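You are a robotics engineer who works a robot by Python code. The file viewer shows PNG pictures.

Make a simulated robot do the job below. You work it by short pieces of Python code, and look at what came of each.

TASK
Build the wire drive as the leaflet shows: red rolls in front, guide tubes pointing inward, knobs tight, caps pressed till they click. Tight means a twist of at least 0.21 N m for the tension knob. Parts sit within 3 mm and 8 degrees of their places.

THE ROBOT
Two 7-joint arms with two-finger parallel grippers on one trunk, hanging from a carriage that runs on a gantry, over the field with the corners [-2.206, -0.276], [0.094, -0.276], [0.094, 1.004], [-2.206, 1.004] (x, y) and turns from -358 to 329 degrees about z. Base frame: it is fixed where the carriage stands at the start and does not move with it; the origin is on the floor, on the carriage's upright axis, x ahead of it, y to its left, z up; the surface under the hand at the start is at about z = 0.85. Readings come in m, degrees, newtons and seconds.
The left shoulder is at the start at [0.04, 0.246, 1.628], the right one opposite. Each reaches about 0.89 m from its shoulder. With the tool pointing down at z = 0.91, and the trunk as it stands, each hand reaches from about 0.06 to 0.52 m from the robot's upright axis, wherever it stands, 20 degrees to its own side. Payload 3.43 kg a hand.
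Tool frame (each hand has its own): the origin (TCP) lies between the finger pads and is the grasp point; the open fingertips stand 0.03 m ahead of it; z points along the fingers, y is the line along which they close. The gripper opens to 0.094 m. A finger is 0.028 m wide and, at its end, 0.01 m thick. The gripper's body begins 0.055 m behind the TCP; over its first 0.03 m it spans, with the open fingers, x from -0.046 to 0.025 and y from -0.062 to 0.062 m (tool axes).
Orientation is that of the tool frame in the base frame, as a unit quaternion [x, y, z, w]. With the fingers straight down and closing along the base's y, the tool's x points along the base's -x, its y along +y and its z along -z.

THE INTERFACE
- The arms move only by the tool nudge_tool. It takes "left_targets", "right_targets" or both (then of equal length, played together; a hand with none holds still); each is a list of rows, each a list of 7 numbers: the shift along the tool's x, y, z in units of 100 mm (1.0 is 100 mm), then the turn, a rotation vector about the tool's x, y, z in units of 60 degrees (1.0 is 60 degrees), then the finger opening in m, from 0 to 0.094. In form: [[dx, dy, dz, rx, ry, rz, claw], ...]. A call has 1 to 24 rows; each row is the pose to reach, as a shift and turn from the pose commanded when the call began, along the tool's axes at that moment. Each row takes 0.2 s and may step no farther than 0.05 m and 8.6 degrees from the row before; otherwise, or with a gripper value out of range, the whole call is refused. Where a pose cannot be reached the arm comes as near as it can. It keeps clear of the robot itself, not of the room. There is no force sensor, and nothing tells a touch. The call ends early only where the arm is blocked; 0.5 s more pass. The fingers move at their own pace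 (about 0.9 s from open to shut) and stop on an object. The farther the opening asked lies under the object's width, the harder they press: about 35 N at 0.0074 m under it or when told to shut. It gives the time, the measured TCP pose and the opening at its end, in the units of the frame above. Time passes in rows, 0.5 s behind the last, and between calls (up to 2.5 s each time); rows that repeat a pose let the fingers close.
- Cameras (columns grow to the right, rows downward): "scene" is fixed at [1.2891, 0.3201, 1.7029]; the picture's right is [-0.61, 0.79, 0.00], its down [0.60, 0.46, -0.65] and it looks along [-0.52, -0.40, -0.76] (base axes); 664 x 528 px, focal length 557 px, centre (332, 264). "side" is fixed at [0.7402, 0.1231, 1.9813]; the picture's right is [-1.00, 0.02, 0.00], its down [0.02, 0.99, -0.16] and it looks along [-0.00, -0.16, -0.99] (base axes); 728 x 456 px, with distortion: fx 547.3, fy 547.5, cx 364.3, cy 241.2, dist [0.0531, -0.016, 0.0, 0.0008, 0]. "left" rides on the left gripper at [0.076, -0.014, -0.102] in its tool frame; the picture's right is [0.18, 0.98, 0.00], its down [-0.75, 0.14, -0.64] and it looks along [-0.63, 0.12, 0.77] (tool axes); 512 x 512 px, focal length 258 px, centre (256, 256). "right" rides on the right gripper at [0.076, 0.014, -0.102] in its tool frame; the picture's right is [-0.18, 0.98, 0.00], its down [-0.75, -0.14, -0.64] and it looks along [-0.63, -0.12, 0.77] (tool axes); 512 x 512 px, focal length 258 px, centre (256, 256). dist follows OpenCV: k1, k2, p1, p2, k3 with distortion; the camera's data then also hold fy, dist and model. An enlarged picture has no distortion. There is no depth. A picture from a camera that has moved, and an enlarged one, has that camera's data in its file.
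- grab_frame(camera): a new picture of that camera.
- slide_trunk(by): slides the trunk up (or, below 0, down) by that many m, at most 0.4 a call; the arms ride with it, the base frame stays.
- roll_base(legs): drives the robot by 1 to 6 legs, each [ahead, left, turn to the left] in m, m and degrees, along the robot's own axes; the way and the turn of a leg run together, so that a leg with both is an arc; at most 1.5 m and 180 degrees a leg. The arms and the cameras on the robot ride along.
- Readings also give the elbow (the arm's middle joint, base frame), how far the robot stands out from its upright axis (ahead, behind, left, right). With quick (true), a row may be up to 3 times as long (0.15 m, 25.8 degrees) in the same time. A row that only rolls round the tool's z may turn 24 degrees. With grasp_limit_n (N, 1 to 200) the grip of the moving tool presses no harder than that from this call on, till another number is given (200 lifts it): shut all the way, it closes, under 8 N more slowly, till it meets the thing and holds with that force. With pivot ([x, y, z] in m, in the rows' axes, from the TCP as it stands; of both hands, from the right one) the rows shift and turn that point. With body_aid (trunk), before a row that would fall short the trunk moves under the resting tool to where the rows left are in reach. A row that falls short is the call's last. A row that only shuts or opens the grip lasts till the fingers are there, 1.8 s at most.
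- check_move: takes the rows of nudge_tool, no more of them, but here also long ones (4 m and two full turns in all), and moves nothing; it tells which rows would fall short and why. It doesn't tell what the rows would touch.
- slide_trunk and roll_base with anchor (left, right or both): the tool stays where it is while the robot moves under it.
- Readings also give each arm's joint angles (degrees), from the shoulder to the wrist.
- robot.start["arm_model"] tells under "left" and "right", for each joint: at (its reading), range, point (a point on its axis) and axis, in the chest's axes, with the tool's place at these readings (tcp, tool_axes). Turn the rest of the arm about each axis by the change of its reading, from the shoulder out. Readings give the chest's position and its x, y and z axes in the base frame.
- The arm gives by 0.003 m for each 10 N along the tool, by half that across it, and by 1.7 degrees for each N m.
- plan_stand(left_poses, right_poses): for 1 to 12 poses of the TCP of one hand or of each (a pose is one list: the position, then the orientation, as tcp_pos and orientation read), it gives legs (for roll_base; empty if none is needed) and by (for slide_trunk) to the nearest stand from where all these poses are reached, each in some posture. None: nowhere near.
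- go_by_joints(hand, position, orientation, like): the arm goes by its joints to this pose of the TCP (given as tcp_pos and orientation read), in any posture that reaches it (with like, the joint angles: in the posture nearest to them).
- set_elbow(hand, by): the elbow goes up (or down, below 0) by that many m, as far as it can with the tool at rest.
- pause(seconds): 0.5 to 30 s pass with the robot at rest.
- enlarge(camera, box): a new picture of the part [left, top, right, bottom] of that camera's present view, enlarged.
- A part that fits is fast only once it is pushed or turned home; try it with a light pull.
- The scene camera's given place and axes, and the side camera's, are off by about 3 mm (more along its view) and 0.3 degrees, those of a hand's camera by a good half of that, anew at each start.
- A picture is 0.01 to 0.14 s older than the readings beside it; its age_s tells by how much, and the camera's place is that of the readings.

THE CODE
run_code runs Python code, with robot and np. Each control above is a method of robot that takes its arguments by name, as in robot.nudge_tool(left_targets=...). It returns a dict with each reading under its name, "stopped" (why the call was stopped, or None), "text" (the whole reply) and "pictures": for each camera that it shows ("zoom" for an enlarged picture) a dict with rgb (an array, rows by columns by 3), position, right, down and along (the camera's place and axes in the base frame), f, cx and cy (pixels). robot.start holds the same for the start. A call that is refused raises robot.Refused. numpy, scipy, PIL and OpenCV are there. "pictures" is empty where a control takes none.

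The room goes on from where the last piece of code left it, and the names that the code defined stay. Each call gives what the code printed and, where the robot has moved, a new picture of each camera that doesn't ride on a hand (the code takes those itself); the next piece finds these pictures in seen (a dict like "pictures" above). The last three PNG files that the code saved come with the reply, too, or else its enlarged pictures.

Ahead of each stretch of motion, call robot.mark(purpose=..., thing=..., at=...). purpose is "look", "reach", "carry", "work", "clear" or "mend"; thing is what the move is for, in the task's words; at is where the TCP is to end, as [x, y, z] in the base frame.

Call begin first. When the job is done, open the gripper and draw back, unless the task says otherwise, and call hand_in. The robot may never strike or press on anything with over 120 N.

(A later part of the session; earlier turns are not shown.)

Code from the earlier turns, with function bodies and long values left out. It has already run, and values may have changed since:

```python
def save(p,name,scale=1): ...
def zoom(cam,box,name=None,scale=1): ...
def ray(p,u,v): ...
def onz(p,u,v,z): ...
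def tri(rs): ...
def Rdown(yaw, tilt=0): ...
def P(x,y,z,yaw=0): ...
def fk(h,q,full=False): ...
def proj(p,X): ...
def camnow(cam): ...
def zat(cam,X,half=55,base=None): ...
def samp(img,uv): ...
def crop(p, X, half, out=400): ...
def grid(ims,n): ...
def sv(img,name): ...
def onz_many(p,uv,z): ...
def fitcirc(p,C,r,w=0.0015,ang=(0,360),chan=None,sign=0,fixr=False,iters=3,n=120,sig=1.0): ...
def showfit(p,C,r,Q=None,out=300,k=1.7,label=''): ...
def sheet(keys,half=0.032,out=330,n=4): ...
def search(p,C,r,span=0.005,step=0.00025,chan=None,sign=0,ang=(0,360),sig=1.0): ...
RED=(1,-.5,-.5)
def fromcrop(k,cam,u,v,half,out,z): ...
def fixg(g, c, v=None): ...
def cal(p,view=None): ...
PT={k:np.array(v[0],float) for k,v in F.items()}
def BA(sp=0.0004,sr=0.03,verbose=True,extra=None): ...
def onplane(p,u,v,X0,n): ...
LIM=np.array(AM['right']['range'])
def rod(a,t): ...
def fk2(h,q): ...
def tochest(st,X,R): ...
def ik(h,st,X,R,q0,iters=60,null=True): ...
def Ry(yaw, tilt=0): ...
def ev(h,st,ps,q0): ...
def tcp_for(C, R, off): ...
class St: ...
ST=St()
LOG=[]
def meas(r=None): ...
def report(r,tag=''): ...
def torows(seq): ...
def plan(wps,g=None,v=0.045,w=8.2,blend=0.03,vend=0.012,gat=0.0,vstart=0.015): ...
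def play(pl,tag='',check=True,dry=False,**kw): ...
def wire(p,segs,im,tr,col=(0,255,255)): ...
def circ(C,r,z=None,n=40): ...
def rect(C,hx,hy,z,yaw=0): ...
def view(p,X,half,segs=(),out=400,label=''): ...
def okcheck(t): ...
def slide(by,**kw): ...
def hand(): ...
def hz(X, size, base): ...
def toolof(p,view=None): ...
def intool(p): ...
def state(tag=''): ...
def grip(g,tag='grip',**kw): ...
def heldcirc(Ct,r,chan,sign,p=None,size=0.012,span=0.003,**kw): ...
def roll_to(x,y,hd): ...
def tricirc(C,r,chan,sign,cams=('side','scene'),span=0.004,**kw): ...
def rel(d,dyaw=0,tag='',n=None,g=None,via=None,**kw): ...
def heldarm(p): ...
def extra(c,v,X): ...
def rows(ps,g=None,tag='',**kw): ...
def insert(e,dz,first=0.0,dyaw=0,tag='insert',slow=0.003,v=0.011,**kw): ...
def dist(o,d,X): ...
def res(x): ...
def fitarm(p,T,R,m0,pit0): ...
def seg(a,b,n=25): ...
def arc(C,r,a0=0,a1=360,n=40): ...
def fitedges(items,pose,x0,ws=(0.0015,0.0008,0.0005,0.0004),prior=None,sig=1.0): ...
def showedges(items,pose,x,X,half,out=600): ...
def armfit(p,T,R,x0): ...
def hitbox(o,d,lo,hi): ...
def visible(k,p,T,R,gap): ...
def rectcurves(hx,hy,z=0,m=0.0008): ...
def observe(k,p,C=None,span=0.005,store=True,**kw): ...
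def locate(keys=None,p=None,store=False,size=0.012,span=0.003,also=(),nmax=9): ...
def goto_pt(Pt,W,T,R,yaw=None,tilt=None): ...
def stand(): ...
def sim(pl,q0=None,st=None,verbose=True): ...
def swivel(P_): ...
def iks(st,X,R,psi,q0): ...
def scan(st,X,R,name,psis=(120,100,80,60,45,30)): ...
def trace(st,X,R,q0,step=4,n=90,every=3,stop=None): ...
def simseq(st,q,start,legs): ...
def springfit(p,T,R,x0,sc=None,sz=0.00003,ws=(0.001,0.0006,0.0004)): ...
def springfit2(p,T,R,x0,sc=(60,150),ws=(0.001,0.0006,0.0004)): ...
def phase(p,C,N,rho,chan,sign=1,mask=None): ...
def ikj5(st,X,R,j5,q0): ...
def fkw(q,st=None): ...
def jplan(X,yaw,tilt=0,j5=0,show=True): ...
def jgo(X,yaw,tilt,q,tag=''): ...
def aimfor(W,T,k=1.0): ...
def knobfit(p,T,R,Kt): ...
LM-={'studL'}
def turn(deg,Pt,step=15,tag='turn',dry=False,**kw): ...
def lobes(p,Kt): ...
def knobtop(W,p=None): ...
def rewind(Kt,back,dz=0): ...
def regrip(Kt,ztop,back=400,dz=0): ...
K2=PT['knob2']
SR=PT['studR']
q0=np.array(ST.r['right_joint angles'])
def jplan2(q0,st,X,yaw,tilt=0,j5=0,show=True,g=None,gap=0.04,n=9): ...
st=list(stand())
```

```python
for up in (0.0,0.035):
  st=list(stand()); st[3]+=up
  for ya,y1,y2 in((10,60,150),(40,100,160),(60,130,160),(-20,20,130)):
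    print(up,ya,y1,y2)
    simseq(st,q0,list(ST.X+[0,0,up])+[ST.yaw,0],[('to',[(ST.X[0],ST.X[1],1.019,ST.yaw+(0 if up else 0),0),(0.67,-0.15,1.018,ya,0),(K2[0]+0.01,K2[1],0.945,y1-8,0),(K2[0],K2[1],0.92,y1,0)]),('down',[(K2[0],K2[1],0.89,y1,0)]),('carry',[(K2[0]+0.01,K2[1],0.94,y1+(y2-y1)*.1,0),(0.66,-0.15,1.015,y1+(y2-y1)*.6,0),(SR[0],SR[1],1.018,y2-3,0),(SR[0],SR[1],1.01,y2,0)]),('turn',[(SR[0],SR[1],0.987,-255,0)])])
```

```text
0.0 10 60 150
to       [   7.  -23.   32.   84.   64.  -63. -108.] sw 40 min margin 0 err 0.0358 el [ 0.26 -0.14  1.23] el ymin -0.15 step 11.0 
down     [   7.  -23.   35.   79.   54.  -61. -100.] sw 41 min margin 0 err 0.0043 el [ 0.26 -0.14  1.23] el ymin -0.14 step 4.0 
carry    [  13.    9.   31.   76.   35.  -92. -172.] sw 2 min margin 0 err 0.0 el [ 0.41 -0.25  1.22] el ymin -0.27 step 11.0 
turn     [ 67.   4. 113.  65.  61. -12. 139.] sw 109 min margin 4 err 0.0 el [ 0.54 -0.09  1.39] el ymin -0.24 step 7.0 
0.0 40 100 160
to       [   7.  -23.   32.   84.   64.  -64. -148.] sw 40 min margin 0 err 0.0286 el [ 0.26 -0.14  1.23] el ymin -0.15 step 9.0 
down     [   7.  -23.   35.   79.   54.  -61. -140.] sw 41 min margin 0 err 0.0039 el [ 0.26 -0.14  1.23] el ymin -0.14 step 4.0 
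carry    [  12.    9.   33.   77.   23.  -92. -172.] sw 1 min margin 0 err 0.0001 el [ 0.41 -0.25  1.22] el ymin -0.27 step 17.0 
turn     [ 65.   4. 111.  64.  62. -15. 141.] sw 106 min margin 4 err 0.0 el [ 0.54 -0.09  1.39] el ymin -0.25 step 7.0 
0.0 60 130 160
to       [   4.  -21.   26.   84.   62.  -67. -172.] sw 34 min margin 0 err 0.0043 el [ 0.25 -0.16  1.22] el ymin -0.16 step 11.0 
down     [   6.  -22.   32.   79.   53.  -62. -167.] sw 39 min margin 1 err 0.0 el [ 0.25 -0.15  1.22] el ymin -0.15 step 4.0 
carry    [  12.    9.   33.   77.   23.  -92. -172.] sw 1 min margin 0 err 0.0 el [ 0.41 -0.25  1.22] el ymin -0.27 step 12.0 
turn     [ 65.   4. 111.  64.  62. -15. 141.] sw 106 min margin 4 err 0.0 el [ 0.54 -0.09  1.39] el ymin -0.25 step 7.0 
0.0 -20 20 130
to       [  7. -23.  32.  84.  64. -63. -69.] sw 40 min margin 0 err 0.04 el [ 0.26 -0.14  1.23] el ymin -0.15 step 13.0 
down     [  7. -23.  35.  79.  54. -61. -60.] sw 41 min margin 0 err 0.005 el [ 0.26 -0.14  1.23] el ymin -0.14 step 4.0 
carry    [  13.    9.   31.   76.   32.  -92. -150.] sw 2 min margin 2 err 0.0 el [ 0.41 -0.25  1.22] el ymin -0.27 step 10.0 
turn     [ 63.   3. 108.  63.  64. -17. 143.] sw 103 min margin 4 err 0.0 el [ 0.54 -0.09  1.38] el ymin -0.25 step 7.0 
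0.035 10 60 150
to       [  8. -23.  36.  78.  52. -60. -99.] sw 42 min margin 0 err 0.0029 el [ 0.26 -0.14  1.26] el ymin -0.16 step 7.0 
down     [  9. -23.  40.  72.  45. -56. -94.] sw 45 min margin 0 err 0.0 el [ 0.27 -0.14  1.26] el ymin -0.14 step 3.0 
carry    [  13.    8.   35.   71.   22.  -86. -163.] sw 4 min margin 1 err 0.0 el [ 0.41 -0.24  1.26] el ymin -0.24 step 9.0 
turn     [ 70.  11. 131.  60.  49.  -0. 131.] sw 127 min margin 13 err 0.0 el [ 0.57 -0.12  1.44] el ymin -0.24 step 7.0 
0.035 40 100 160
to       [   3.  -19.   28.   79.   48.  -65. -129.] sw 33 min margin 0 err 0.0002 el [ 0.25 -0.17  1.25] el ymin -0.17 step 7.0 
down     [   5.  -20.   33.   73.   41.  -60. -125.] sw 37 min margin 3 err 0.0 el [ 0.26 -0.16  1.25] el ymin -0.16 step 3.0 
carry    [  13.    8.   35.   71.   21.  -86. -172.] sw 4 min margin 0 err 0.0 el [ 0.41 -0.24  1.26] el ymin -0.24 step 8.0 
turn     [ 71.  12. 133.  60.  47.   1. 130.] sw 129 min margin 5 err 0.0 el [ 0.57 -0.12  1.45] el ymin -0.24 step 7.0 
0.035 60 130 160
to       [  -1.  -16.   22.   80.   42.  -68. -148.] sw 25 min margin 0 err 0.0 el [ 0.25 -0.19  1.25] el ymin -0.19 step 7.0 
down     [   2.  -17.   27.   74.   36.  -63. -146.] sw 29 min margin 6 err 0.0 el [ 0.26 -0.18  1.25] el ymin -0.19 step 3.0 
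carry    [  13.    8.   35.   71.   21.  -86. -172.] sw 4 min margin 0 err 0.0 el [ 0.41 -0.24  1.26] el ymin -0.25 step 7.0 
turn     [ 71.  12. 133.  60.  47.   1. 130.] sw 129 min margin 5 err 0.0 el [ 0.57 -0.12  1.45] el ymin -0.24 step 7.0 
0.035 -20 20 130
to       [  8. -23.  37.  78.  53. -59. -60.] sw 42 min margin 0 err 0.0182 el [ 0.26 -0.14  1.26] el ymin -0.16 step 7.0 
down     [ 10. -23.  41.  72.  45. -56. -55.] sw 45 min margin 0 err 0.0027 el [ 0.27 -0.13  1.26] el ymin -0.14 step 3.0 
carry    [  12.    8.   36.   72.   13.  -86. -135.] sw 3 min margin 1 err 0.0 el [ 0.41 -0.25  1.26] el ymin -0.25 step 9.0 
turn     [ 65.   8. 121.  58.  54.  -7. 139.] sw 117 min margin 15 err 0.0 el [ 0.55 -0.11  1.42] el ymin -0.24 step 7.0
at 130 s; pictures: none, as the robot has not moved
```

```python
for up in (0.035,):
  st=list(stand()); st[3]+=up
  for y0,ya,y1,y2 in((0,110,130,150),(60,140,150,150),(90,150,150,150),(120,160,140,130),(120,160,100,100)):
    print(up,y0,ya,y1,y2)
    simseq(st,q0,list(ST.X+[0,0,up])+[ST.yaw,0],[('to0',[(0.77,-0.19,1.019,y0,0)]),('to1',[(0.67,-0.15,1.018,ya,0)]),('to2',[(K2[0]+0.01,K2[1],0.945,y1,0),(K2[0],K2[1],0.92,y1,0)]),('down',[(K2[0],K2[1],0.89,y1,0)]),('carry',[(K2[0]+0.01,K2[1],0.94,y1+(y2-y1)*.1,0),(0.66,-0.15,1.015,y1+(y2-y1)*.6,0),(SR[0],SR[1],1.018,y2,0),(SR[0],SR[1],1.01,y2,0)]),('turn',[(SR[0],SR[1],0.987,-255,0)])])
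```

```text
0.035 0 110 130 150
to0      [ 31.   4.  43.  57.  68. -71. -63.] sw 33 min margin 13 err 0.0 el [ 0.46 -0.17  1.3 ] el ymin -0.17 step 7.0 
to1      [   3.    1.   20.   87.   39.  -90. -125.] sw 1 min margin 16 err 0.0 el [ 0.34 -0.25  1.24] el ymin -0.25 step 5.0 
to2      [  -5.  -11.   16.   82.   30.  -72. -131.] sw 15 min margin 12 err 0.0 el [ 0.26 -0.23  1.24] el ymin -0.25 step 4.0 
down     [  -2.  -12.   20.   75.   27.  -67. -131.] sw 19 min margin 11 err 0.0 el [ 0.26 -0.22  1.24] el ymin -0.22 step 3.0 
carry    [  12.    8.   36.   72.   13.  -86. -155.] sw 3 min margin 12 err 0.0 el [ 0.41 -0.25  1.26] el ymin -0.25 step 7.0 
turn     [ 68.  10. 127.  59.  51.  -4. 135.] sw 122 min margin 15 err 0.0 el [ 0.56 -0.12  1.43] el ymin -0.24 step 7.0 
0.035 60 140 150 150
to0      [ 20.   7.  32.  65.  47. -83. -94.] sw 12 min margin 14 err 0.0 el [ 0.43 -0.21  1.27] el ymin -0.21 step 7.0 
to1      [   1.    1.   24.   89.   17.  -90. -136.] sw 0 min margin 24 err 0.0 el [ 0.33 -0.26  1.24] el ymin -0.26 step 4.0 
to2      [  -7.   -6.   13.   83.   16.  -74. -135.] sw 8 min margin 17 err 0.0 el [ 0.26 -0.26  1.24] el ymin -0.26 step 3.0 
down     [  -5.   -7.   15.   76.   15.  -69. -134.] sw 10 min margin 16 err 0.0 el [ 0.27 -0.25  1.24] el ymin -0.25 step 3.0 
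carry    [  12.    8.   37.   72.    7.  -86. -149.] sw 1 min margin 17 err 0.0 el [ 0.4  -0.25  1.25] el ymin -0.26 step 6.0 
turn     [ 66.   9. 123.  58.  53.  -6. 138.] sw 119 min margin 15 err 0.0 el [ 0.56 -0.11  1.43] el ymin -0.25 step 7.0 
0.035 90 150 150 150
to0      [  17.    8.   32.   68.   32.  -86. -109.] sw 7 min margin 15 err 0.0 el [ 0.42 -0.23  1.26] el ymin -0.23 step 7.0 
to1      [   1.    0.   26.   90.    9.  -90. -140.] sw 0 min margin 23 err 0.0 el [ 0.33 -0.26  1.24] el ymin -0.26 step 4.0 
to2      [  -8.   -6.   13.   84.   14.  -74. -132.] sw 6 min margin 17 err 0.0 el [ 0.26 -0.26  1.24] el ymin -0.26 step 4.0 
down     [  -6.   -6.   14.   76.   13.  -69. -132.] sw 8 min margin 17 err 0.0 el [ 0.27 -0.25  1.24] el ymin -0.25 step 3.0 
carry    [  12.    8.   37.   72.    4.  -86. -147.] sw 1 min margin 17 err 0.0 el [ 0.4  -0.25  1.25] el ymin -0.26 step 6.0 
turn     [ 66.   8. 122.  58.  54.  -7. 139.] sw 117 min margin 15 err 0.0 el [ 0.55 -0.11  1.42] el ymin -0.25 step 7.0 
0.035 120 160 140 130
to0      [  15.    9.   33.   70.   17.  -87. -125.] sw 3 min margin 15 err 0.0 el [ 0.42 -0.24  1.26] el ymin -0.24 step 7.0 
to1      [   0.    0.   27.   90.    2.  -90. -144.] sw 0 min margin 23 err 0.0 el [ 0.33 -0.26  1.24] el ymin -0.26 step 4.0 
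to2      [  -8.   -6.   13.   83.   16.  -74. -124.] sw 7 min margin 17 err 0.0 el [ 0.26 -0.26  1.24] el ymin -0.26 step 6.0 
down     [  -5.   -7.   15.   76.   14.  -69. -124.] sw 9 min margin 16 err 0.0 el [ 0.27 -0.25  1.24] el ymin -0.25 step 3.0 
carry    [  12.    8.   36.   72.   11.  -86. -133.] sw 2 min margin 17 err 0.0 el [ 0.41 -0.25  1.25] el ymin -0.26 step 6.0 
turn     [ 65.   8. 120.  58.  55.  -8. 140.] sw 115 min margin 15 err 0.0 el [ 0.55 -0.11  1.42] el ymin -0.25 step 7.0 
0.035 120 160 100 100
to0      [  15.    9.   33.   70.   17.  -87. -125.] sw 3 min margin 15 err 0.0 el [ 0.42 -0.24  1.26] el ymin -0.24 step 7.0 
to1      [   0.    0.   27.   90.    2.  -90. -144.] sw 0 min margin 23 err 0.0 el [ 0.33 -0.26  1.24] el ymin -0.26 step 4.0 
to2      [  -4.  -11.   17.   82.   32.  -72. -104.] sw 17 min margin 12 err 0.0 el [ 0.25 -0.22  1.24] el ymin -0.26 step 6.0 
down     [  -2.  -12.   21.   75.   28.  -66. -103.] sw 20 min margin 11 err 0.0 el [ 0.26 -0.21  1.24] el ymin -0.22 step 3.0 
carry    [  14.    8.   35.   71.   25.  -86. -115.] sw 5 min margin 11 err 0.0 el [ 0.41 -0.24  1.26] el ymin -0.25 step 6.0 
turn     [ 64.   8. 119.  58.  56.  -9. 141.] sw 114 min margin 15 err 0.0 el [ 0.55 -0.11  1.42] el ymin -0.24 step 7.0
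at 130 s; pictures: none, as the robot has not moved
```

```python
robot.mark(purpose='clear',thing='tension knob',at=[float(v) for v in ST.X+[0,0,0.035]])
grip(0.046)
slide(0.035)
robot.mark(purpose='reach',thing='second tension knob',at=[float(K2[0]),float(K2[1]),0.89])
pl=plan([(0.77,-0.19,1.019,80,0),(0.67,-0.15,1.018,145,0),(K2[0]+0.005,K2[1],0.95,150,0),(K2[0],K2[1],0.922,150,0)],blend=0.03)
o=sim(pl,verbose=False); print(len(pl),o[-1][0].round(0),min(a[2] for a in o),any(a[4] for a in o))
play(pl,'over knob2')
p,T,R=locate()
W=knobtop(PT['knob2'],p); print(W)
sv(p['rgb'],'b.png')
```

```text
grip t 130.7 tcp [ 0.827  -0.2113  0.983 ] dev mm [ 1.1  0.8 -0.4] deg [-0.25  0.05  0.02] gap 0.0457 q [63.7, 19.2, 115.3, 35.2, 60.8, -1.8, 150.4] el [ 0.58 -0.17  1.39] 
slide t 131.8 tcp [ 0.8267 -0.2117  1.0186] dev mm [0.8 0.4 0.2] deg [-0.25  0.05  0.02] gap 0.0457 q [63.9, 19.0, 115.1, 35.8, 61.0, -2.1, 150.1] el [ 0.58 -0.17  1.42] 
chest [0.0892, -0.1196, 1.5731] [0.09, -0.1222, 45.0] [-0.728, 0.053] [0.3584, 0.4627, 1.1447]
54 [  -8.   -6.   13.   84.   17.  -75. -135.] 14.008975210628961 False
over knob2 t 137.1 tcp [ 0.7933 -0.1993  1.018 ] dev mm [-0.1 -0.  -0.8] deg [0.   0.   0.23] gap 0.0457 q [43.2, 6.6, 62.6, 46.9, 69.6, -52.7, -14.9] el [ 0.5  -0.15  1.34] 
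over knob2 t 142.4 tcp [ 0.6908 -0.1575  1.0185] dev mm [1.1 0.3 0.6] deg [-0.15 -0.06  0.13] gap 0.0457 q [3.3, 1.8, 27.7, 86.3, 10.1, -90.1, -124.9] el [ 0.34 -0.25  1.24] 
over knob2 t 144.1 tcp [ 0.5574 -0.0909  0.9216] dev mm [ 2.1  1.2 -0.4] deg [ 0.03  0.11 -0.02] gap 0.0457 q [-7.7, -5.4, 12.8, 83.5, 13.0, -74.5, -131.0] el [ 0.27 -0.26  1.24] 
 locate [ 0.5563 -0.0904  0.9221] dev [0.96 1.67 0.09] [-0.    0.13 -0.02] noise [-1.2 -0.8 -0.1] [ 0.   -0.    0.04] ['knob2', 'yg'] max res 0.04 dropped []
(array([ 0.5552, -0.092 ,  0.8724]), [np.float64(2.5008026215165514e-05), np.float64(2.5008026215062854e-05)])
at 144 s; pictures: scene, side, b.png
```

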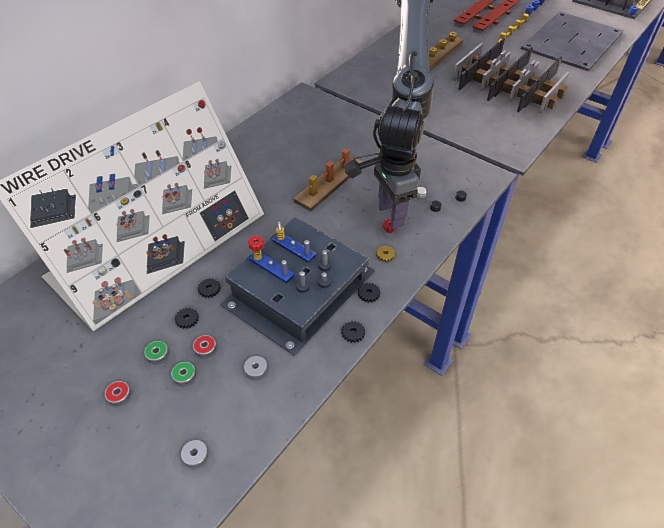

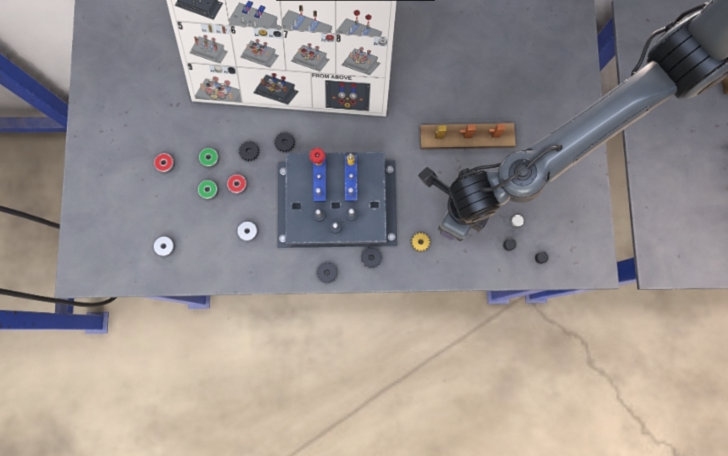

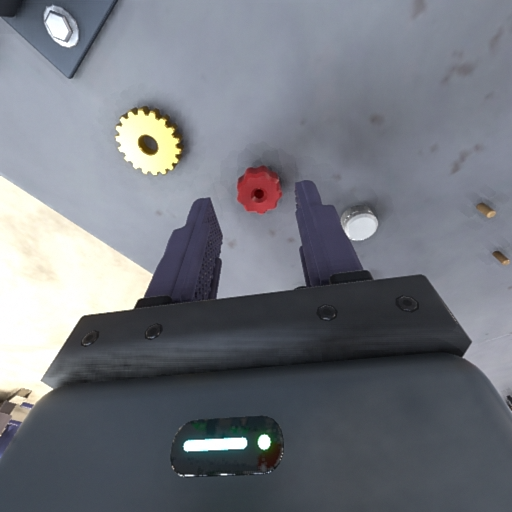

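```python
ZS=globals().get('ZS',{})
ZS.setdefault('w1',[]).append(cal(hz(PT['w1'],0.02,p),p['view']))
ZS.setdefault('yg',[]).append(cal(hz(PT['yg'],0.028,p),p['view']))
print(phase(cal(hz(K2,0.02,p),p['view']),K2-[0,0,0.001],9,[0.0132,0.0136,0.014],RED))
tgt=aimfor([K2[0],K2[1],0.8725+0.0172],T,0.5)
play(plan([tuple(tgt)+(157.9,0)]),'at knob2')
p,T,R=locate(keys=['knob2','yg'])
print(R.T@(K2-T)*1000)
```

```text
(np.float64(27.158255674864293), np.float64(12.931335523143604))
at knob2 t 145.0 tcp [ 0.5566 -0.0938  0.8889] dev mm [ 1.7 -0.9 -0.8] deg [-0.09  0.13 -0.16] gap 0.0457 q [-6.1, -4.2, 13.7, 76.2, 7.4, -69.3, -133.8] el [ 0.27 -0.25  1.24] 
 locate [ 0.5552 -0.0932  0.8894] dev [ 0.32 -0.27 -0.22] [-0.05  0.2  -0.13] noise [-1.  -0.8  0.7] [0.   0.   0.01] ['knob2', 'yg'] max res 0.02 dropped []
[-0.2162 -1.1203 16.8917]
at 145 s; pictures: scene, side, 955_zoom.png, 959_zoom.png, 960_zoom.png
```

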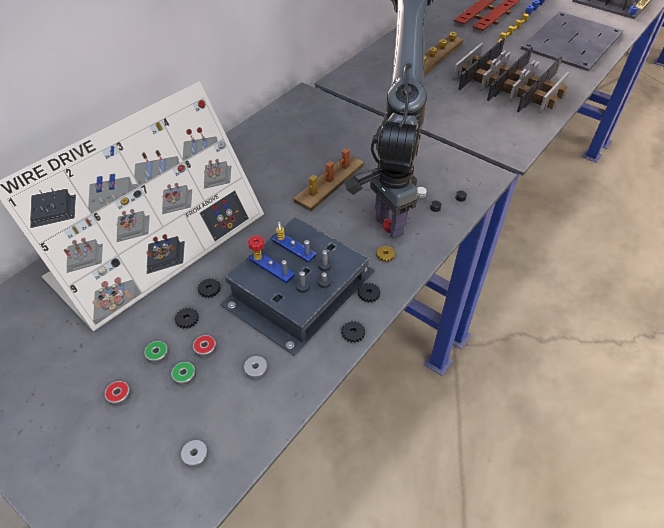

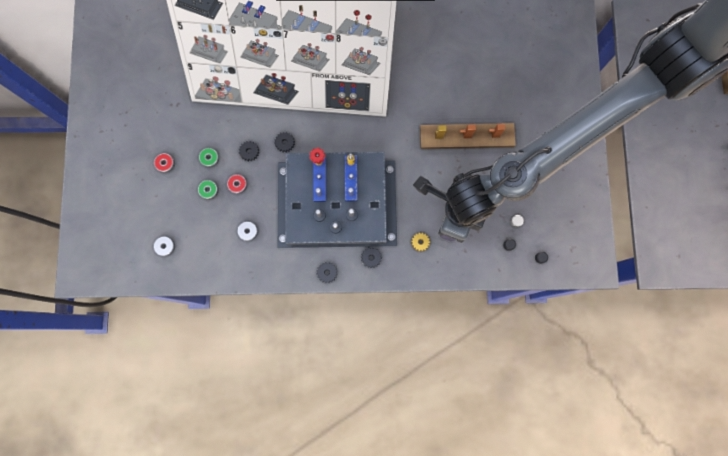

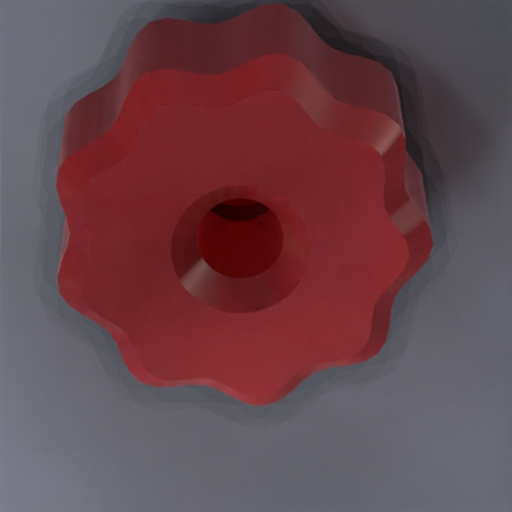

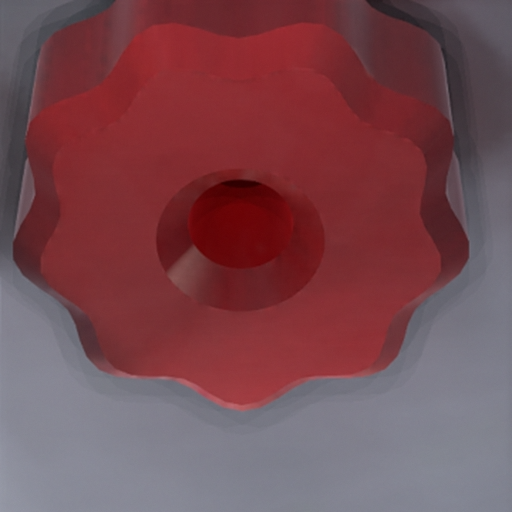

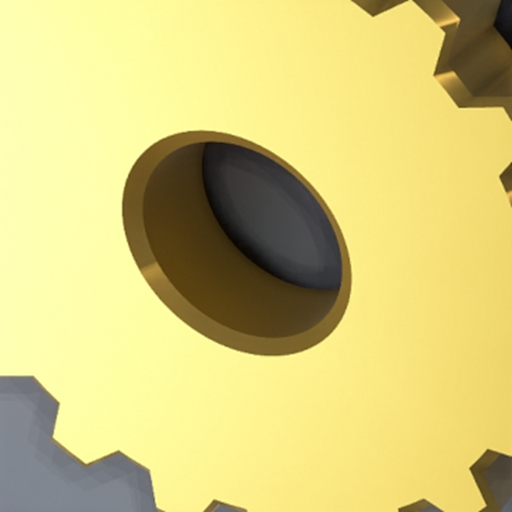

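```python
grip(0.022)
LM.discard('knob2')
p=hand(); o=heldcirc([0,0,0.0169],0.0054,None,0,p,span=0.002); Kt=o[0]; print(Kt*1000,o[1])
S=SR=PT['studR']; y1=ST.yaw; y2=157.9
robot.mark(purpose='carry',thing='second tension knob',at=[float(SR[0]),float(SR[1]),0.987])
E=SR-Ry(y2)@np.r_[Kt[:2],0]
pl=plan([(K2[0]+0.005,K2[1],0.95,y1,0),(0.66,-0.15,1.018,y2,0),(E[0],E[1],1.022,y2,0),(E[0],E[1],1.010,y2,0)],blend=[0.03,0.03,0.012])
o=sim(pl,verbose=False); print(len(pl),o[-1][0].round(0),min(a[2] for a in o),any(a[4] for a in o))
play(pl,'over studR')
LM.discard('studR')
p,T,R=locate()
Kt,W=knobfit(p,T,R,Kt); print((W-SR)*1000)
```

```text
grip t 146.0 tcp [ 0.5566 -0.0938  0.8889] dev mm [ 1.7 -0.9 -0.8] deg [-0.09  0.13 -0.16] gap 0.0281 q [-6.1, -4.3, 13.7, 76.2, 7.4, -69.3, -133.8] el [ 0.27 -0.25  1.24] 
[-0.215   0.0192 16.9   ] 0.005373639381713891
9 [  11.    9.   38.   72.   -1.  -87. -150.] 18.8012233282338 False
over studR t 148.2 tcp [ 0.763  -0.2144  1.0102] dev mm [ 1.8 -0.7  0.2] deg [-0.07  0.25 -0.16] gap 0.0281 q [11.3, 9.7, 38.4, 71.3, -6.9, -86.3, -145.3] el [ 0.41 -0.26  1.26] 
 locate [ 0.7615 -0.2134  1.011 ] dev [0.27 0.33 0.97] [-0.02  0.24 -0.07] noise [-1.  -0.5 -0.7] [ 0.02  0.06 -0.06] ['pinL', 'shR', 'slotC', 'shL', 'shC', 'slotL'] max res 0.16 dropped []
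 knob in tool [-0.1739  0.02   16.9   ] 5.370717985319339 top [ 0.7613 -0.2133  0.9941]
[ 0.2357  0.3114 31.7826]
at 148 s; pictures: scene, side, a.png
```

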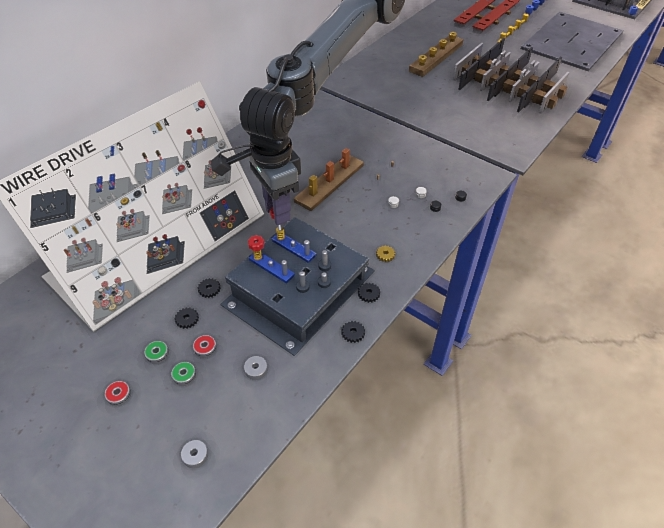

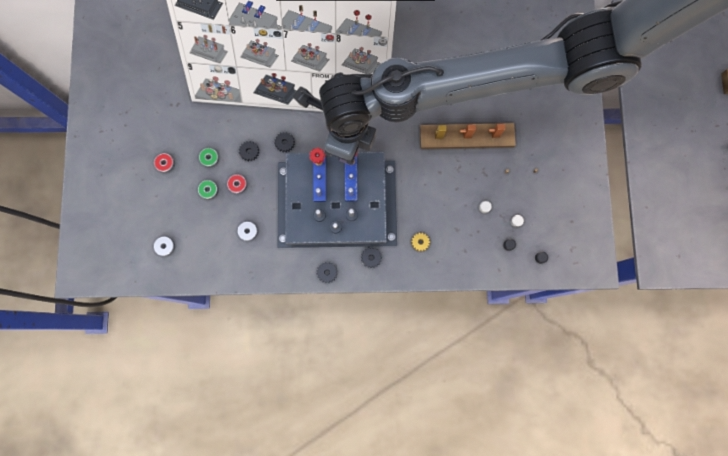

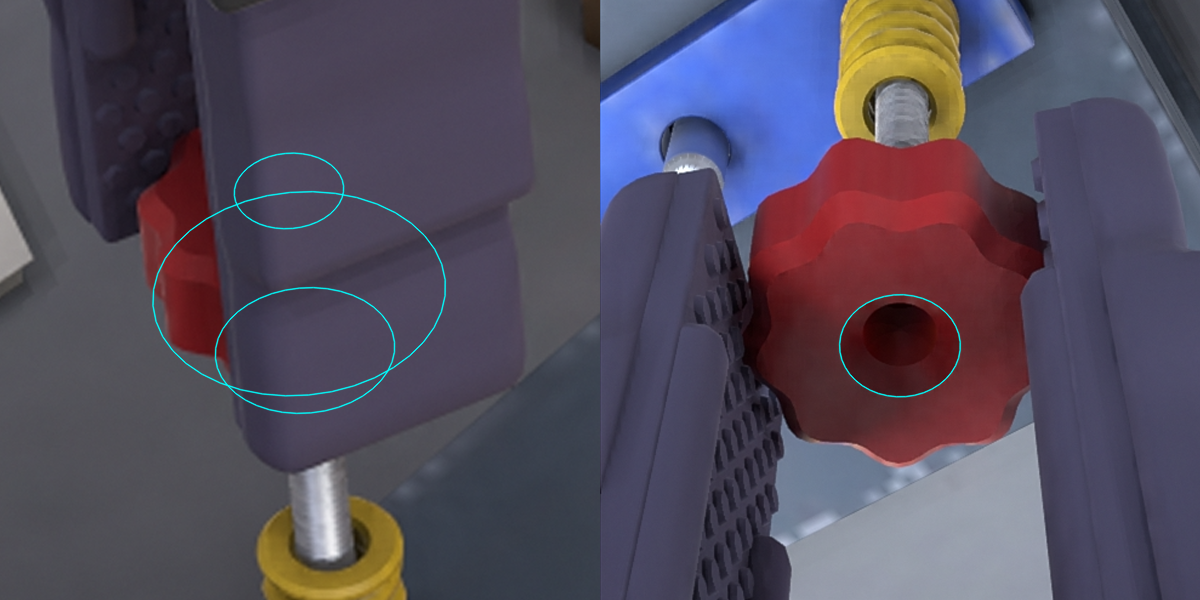

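```python
e=(SR-W)[:2]
insert(e,0.016,first=0.003)
p,T,R=locate()
Kt,W=knobfit(p,T,R,Kt); print((W-SR)*1000)
```

```text
insert t 149.4 tcp [ 0.7611 -0.2145  0.9934] dev mm [ 0.1 -0.5 -0.6] deg [-0.09  0.13 -0.16] gap 0.0281 q [11.8, 9.6, 37.8, 68.2, -1.8, -83.5, -149.8] el [ 0.41 -0.25  1.26] 
 locate [ 0.7609 -0.2142  0.994 ] dev [-0.14 -0.12  0.02] [ 0.02  0.13 -0.15] noise [-2.3 -0.5 -0. ] [0.01 0.   0.07] ['pinL', 'shR', 'slotC', 'shL', 'shC', 'slotL'] max res 0.09 dropped []
 knob in tool [-0.1773  0.0179 16.9   ] 5.3711581826277275 top [ 0.7607 -0.2141  0.9771]
[-0.3777 -0.4422 14.8303]
at 149 s; pictures: scene, side, a.png
```

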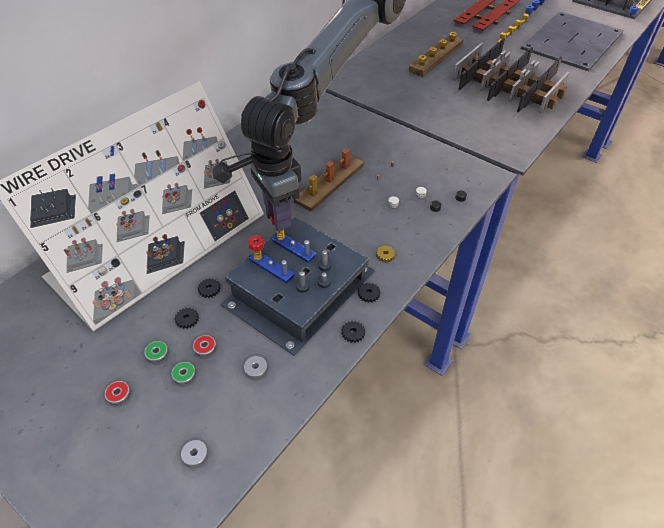

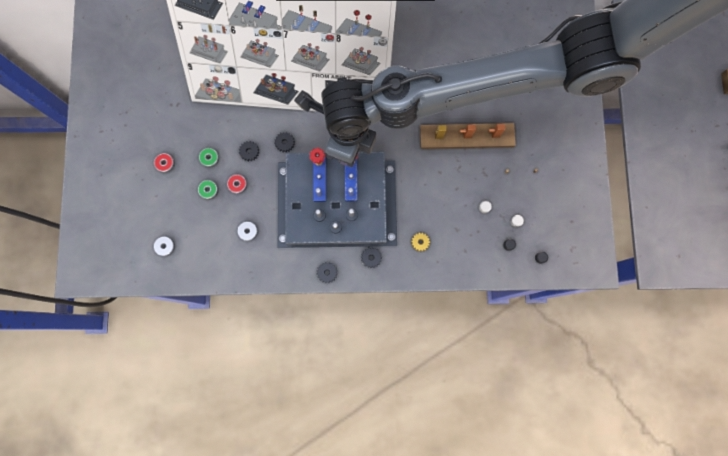

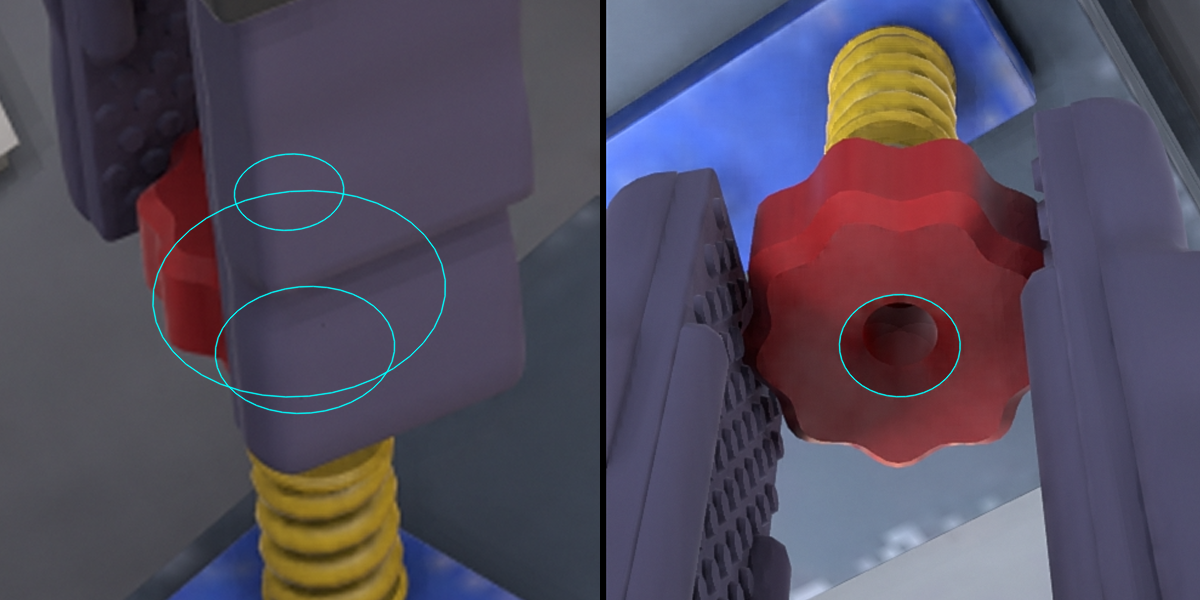

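```python
e=(SR-W)[:2]*0.8
insert(e,0.010,first=0.003,tag='down')
robot.mark(purpose='work',thing='second tension knob',at=[float(SR[0]),float(SR[1]),0.984])
p,T,R=locate(); Kt,W=knobfit(p,T,R,Kt); print((W-SR)*1000,lobes(p,Kt))
turn(240,Kt,step=15)
p,T,R=locate(); Kt,W=knobfit(p,T,R,Kt); print((W-SR)*1000,lobes(p,Kt))
```

```text
down t 150.5 tcp [ 0.7619 -0.213   0.9865] dev mm [0.6 0.7 2.5] deg [-0.16  0.38 -0.05] gap 0.0277 q [12.2, 9.9, 37.6, 66.4, -1.9, -82.4, -149.6] el [ 0.41 -0.25  1.26] 
 locate [ 0.7613 -0.2135  0.9871] dev [-0.    0.17  3.12] [-0.03  0.32 -0.12] noise [-0.2 -1.5 -0. ] [ 0.01 -0.02  0.01] ['pinL', 'shR', 'slotC', 'shL', 'shC', 'slotL'] max res 0.09 dropped []
 knob in tool [ 0.0029  0.0368 16.9   ] 5.366286151530122 top [ 0.7612 -0.2136  0.9702]
[0.1662 0.102  7.9293] (np.float64(31.688348843970658), np.float64(3.8568114294146003))
turn t 154.1 tcp [ 0.7616 -0.2129  0.9859] dev mm [0.3 0.8 1.9] deg [ 0.14  0.33 -0.03] gap 0.027 q [45.6, 3.2, 79.8, 51.1, 66.5, -40.4, -4.6] el [ 0.5  -0.13  1.34] 
 locate [ 0.7611 -0.2128  0.9864] dev [-0.17  0.87  2.45] [0.04 0.38 0.49] noise [-0.8 -0.4 -0.4] [-0.01 -0.03  0.41] ['pinR', 'pinL', 'g1'] max res 0.07 dropped [('g2', np.float64(3.51))]
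 knob in tool [-0.7828 -0.1024 16.9   ] 5.393231705297174 top [ 0.761  -0.2136  0.9695]
[-0.0455  0.0308  7.257 ] (np.float64(35.62863260033531), np.float64(3.1518373617602147))
at 154 s; pictures: scene, side, a.png
```

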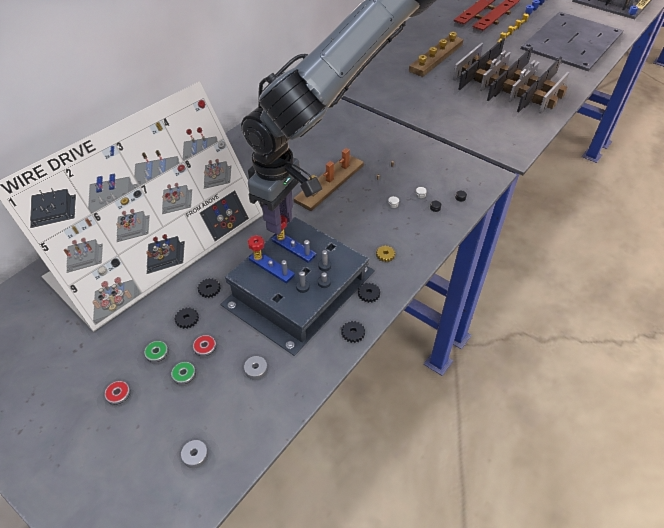

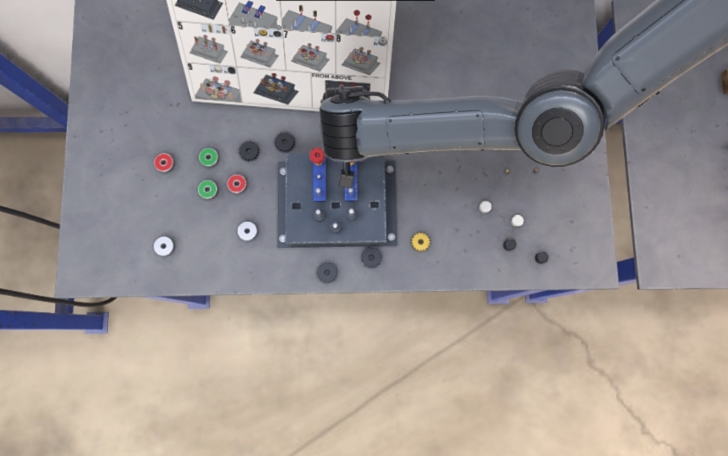

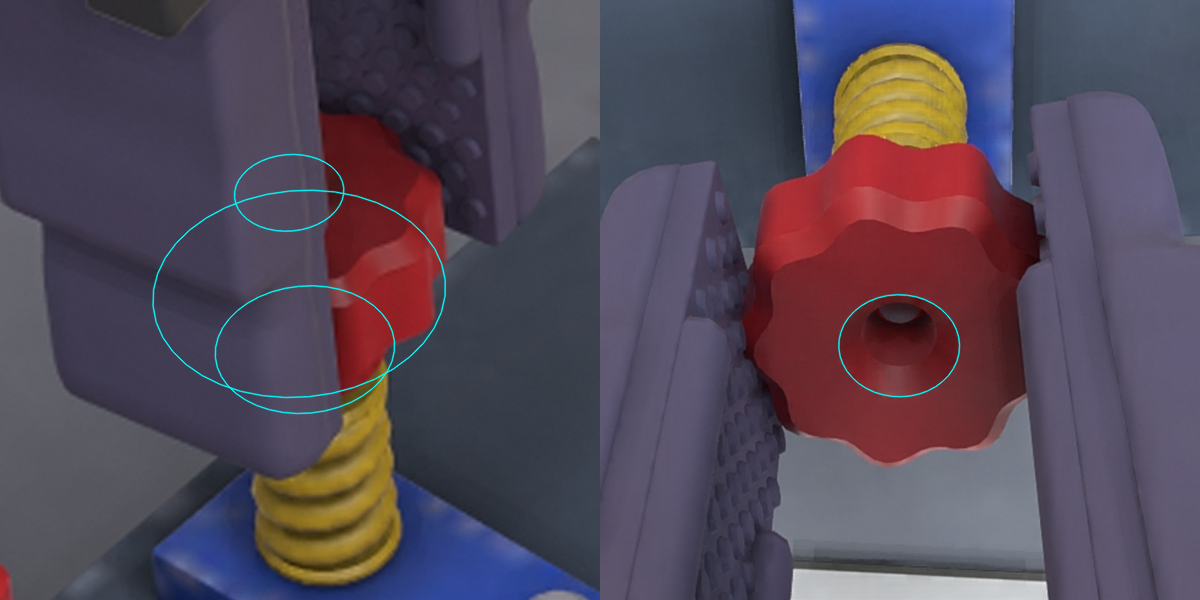

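```python
turn(180,Kt,step=15)
p,T,R=locate(); Kt,W=knobfit(p,T,R,Kt); print((W-SR)*1000,lobes(p,Kt))
```

```text
turn t 157.0 tcp [ 0.7613 -0.2144  0.9862] dev mm [0.  0.9 2.2] deg [ 0.16  0.01 -0.36] gap 0.0269 q [68.1, 11.2, 128.6, 58.6, 50.5, -2.5, 141.0] el [ 0.56 -0.12  1.44] 
 locate [ 0.761  -0.2144  0.986 ] dev [-0.24  0.91  1.98] [ 0.23 -0.   -0.39] noise [-0.6  0.5 -0.7] [ 0.02 -0.03  0.01] ['pinL', 'slotL', 'g2', 'grey2'] max res 0.12 dropped [('pinR', np.float64(2.55))]
 knob in tool [-0.868 -0.054 16.9  ] 5.383321574816354 top [ 0.761  -0.2135  0.9691]
[-0.059   0.2044  6.7924] (np.float64(35.487682456715774), np.float64(4.654848253769091))
at 157 s; pictures: scene, side, a.png
```

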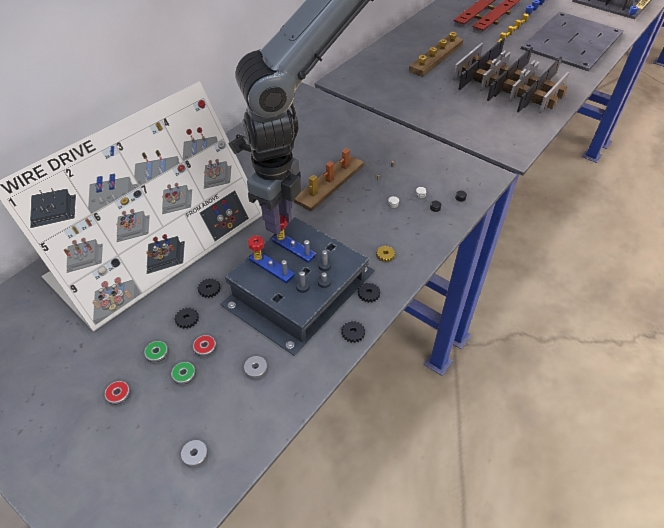

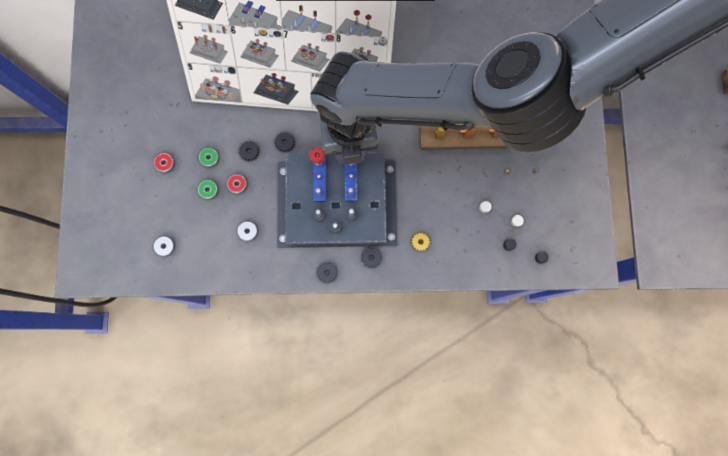

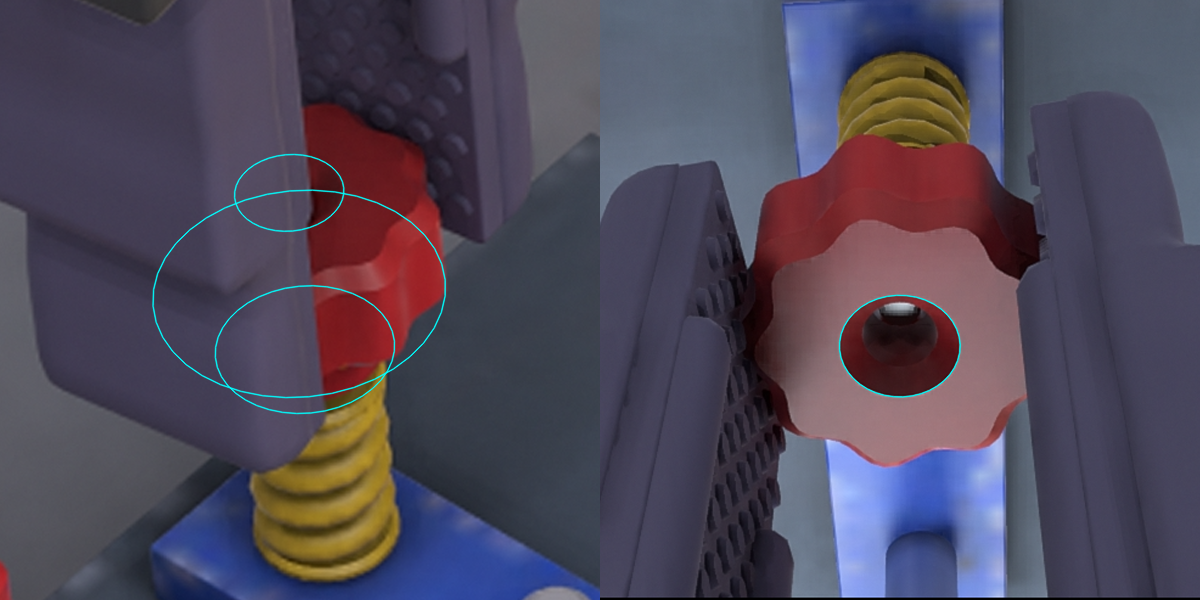

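```python
Kt,ph=regrip(Kt,0.9691,400,0.0)
turn(400,Kt,step=17)
p,T,R=locate(); Kt,W=knobfit(p,T,R,Kt); print((W-SR)*1000,lobes(p,Kt))
```

```text
grip t 157.9 tcp [ 0.7613 -0.2151  0.9837] dev mm [ 0.   0.2 -0.3] deg [ 0.25 -0.06  0.05] gap 0.0372 q [67.9, 11.3, 128.5, 58.3, 50.5, -2.5, 140.8] el [ 0.56 -0.12  1.43] 
rewind t 162.0 tcp [ 0.7611 -0.214   0.9834] dev mm [-0.1  0.4 -0.6] deg [ 0.11 -0.04  0.16] gap 0.0372 q [12.1, 9.4, 37.7, 66.5, 0.7, -81.8, -132.5] el [ 0.41 -0.25  1.26] 
grip t 162.8 tcp [ 0.7631 -0.215   0.9839] dev mm [ 1.9 -0.6 -0.1] deg [ 0.13 -0.3   0.26] gap 0.0279 q [12.2, 9.4, 37.8, 66.5, 0.6, -81.6, -132.5] el [ 0.41 -0.25  1.26] 
 locate [ 0.7611 -0.2135  0.9841] dev [-0.04  0.92  0.11] [ 0.15 -0.28  0.21] noise [ 0.2  0.1 -1. ] [-0.01  0.    0.01] ['slotC', 'shL', 'shC', 'slotL'] max res 0.09 dropped [('pinL', np.float64(2.29))]
 regrip [ 0.0524  0.0072 15.0112] (np.float64(37.30761196567569), np.float64(4.1768507078742125))
turn t 168.0 tcp [ 0.7611 -0.2139  0.9826] dev mm [-0.1  0.5 -1.4] deg [-0.17  0.15 -0.36] gap 0.0272 q [67.2, 10.9, 127.7, 57.3, 50.8, -2.4, 142.4] el [ 0.56 -0.12  1.43] 
 locate [ 0.761  -0.2141  0.9838] dev [-0.19  0.35 -0.17] [-0.3   0.13 -0.34] noise [-2.4  0.  -0.7] [-0.01  0.14 -0.18] ['slotL', 'g2', 'grey2'] max res 0.04 dropped [('pinR', np.float64(3.3))]
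 knob in tool [-0.3893  0.0568 15.0112] 5.36164907644434 top [ 0.7609 -0.2138  0.9688]
[-0.1788 -0.1233  6.5244] (np.float64(0.043208949675331704), np.float64(4.7000335915538605))
at 168 s; pictures: scene, side, a.png
```

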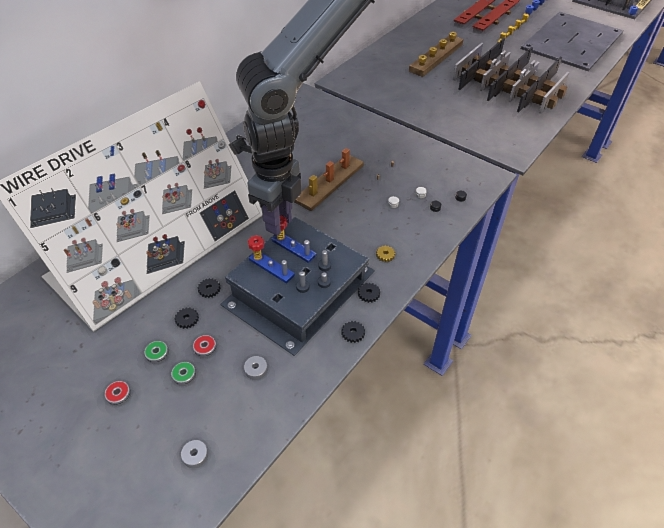

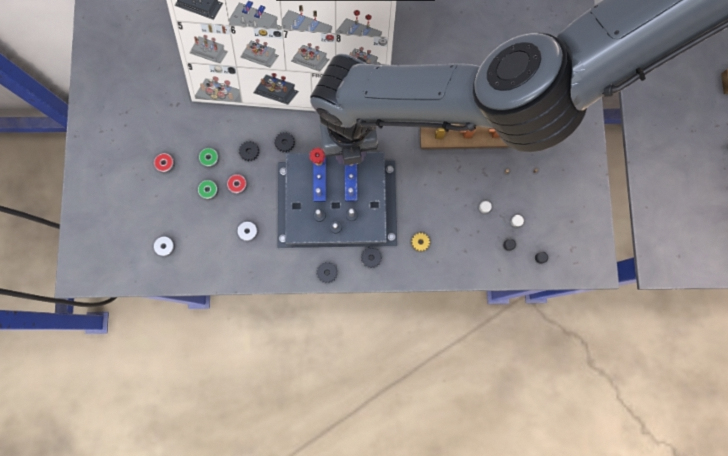

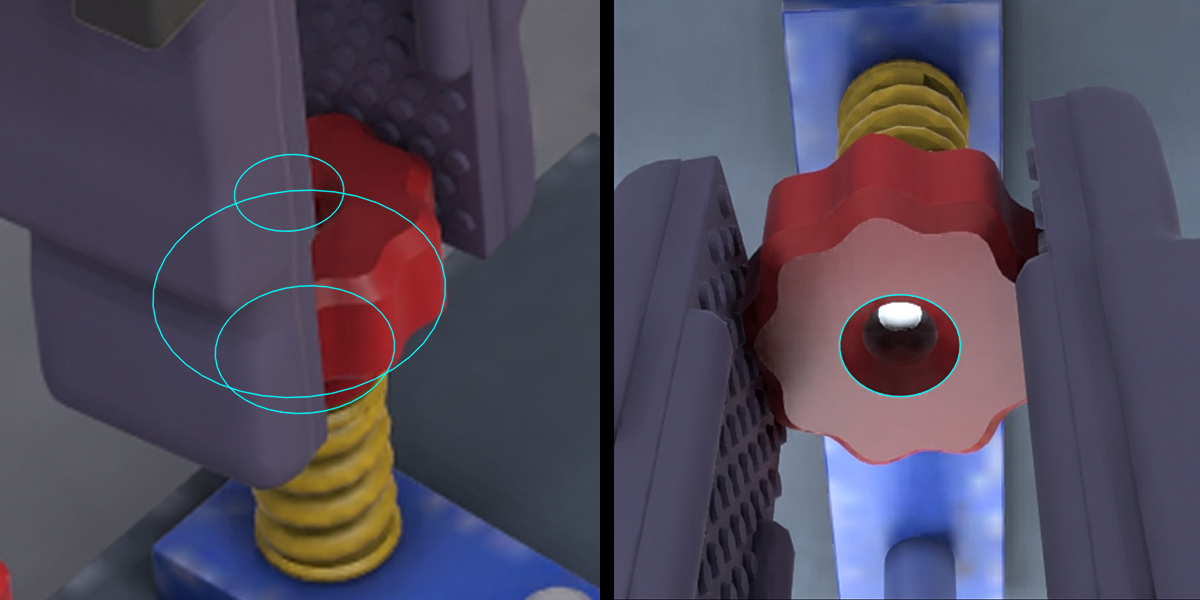

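```python
Kt,ph=regrip(Kt,0.9680,400,0.0007)
turn(400,Kt,step=17)
p,T,R=locate(); Kt,W=knobfit(p,T,R,Kt); print((W-SR)*1000,lobes(p,Kt), knobtop(W,p))
```

```text
grip t 169.0 tcp [ 0.7632 -0.2128  0.9852] dev mm [2.  1.6 1.2] deg [-0.16 -0.01 -0.2 ] gap 0.0371 q [67.4, 10.8, 127.6, 57.5, 50.9, -2.4, 142.4] el [ 0.56 -0.12  1.43] 
rewind t 173.1 tcp [ 0.7613 -0.2141  0.9827] dev mm [ 0.2 -0.1 -0.6] deg [-0.04 -0.11  0.16] gap 0.0371 q [12.1, 9.5, 37.4, 66.2, 0.9, -81.4, -132.4] el [ 0.41 -0.25  1.26] 
grip t 174.0 tcp [ 0.761  -0.2141  0.9824] dev mm [-0.1 -0.1 -0.9] deg [-0.04 -0.11  0.16] gap 0.0276 q [12.2, 9.6, 37.3, 66.0, 0.9, -81.3, -132.4] el [ 0.41 -0.25  1.26] 
 locate [ 0.7611 -0.2133  0.983 ] dev [-0.08  0.72 -0.31] [-0.18 -0.28  0.14] noise [-1.5 -0.1 -0.7] [-0.01  0.01  0.03] ['slotC', 'shL', 'shC', 'slotL'] max res 0.08 dropped [('pinL', np.float64(2.26))]
 regrip [-0.0273  0.0255 14.9881] (np.float64(1.1011245401900864), np.float64(3.9322235168019426))
turn t 179.4 tcp [ 0.761  -0.2144  0.9819] dev mm [-0.1 -0.3 -1.4] deg [-0.32 -0.02 -0.52] gap 0.0269 q [67.6, 11.2, 128.8, 57.4, 50.1, -1.7, 141.8] el [ 0.56 -0.12  1.43] 
 locate [ 0.761  -0.2137  0.9824] dev [-0.16  0.39 -0.88] [-0.26  0.1  -0.42] noise [-1.7  0.5  0.3] [ 0.   -0.01 -0.01] ['pinL', 'slotL', 'g2', 'grey2'] max res 0.13 dropped [('pinR', np.float64(2.39))]
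 knob in tool [ 0.1691  0.0347 14.9881] 5.365430264695001 top [ 0.7609 -0.2139  0.9674]
[-0.105  -0.2568  5.1426] (np.float64(4.820373732344032), np.float64(4.756363892571655)) (array([ 0.7618, -0.2148,  0.9677]), [np.float64(0.0010736959829157455), np.float64(0.0010736959829155531)])
at 179 s; pictures: scene, side, a.png
```

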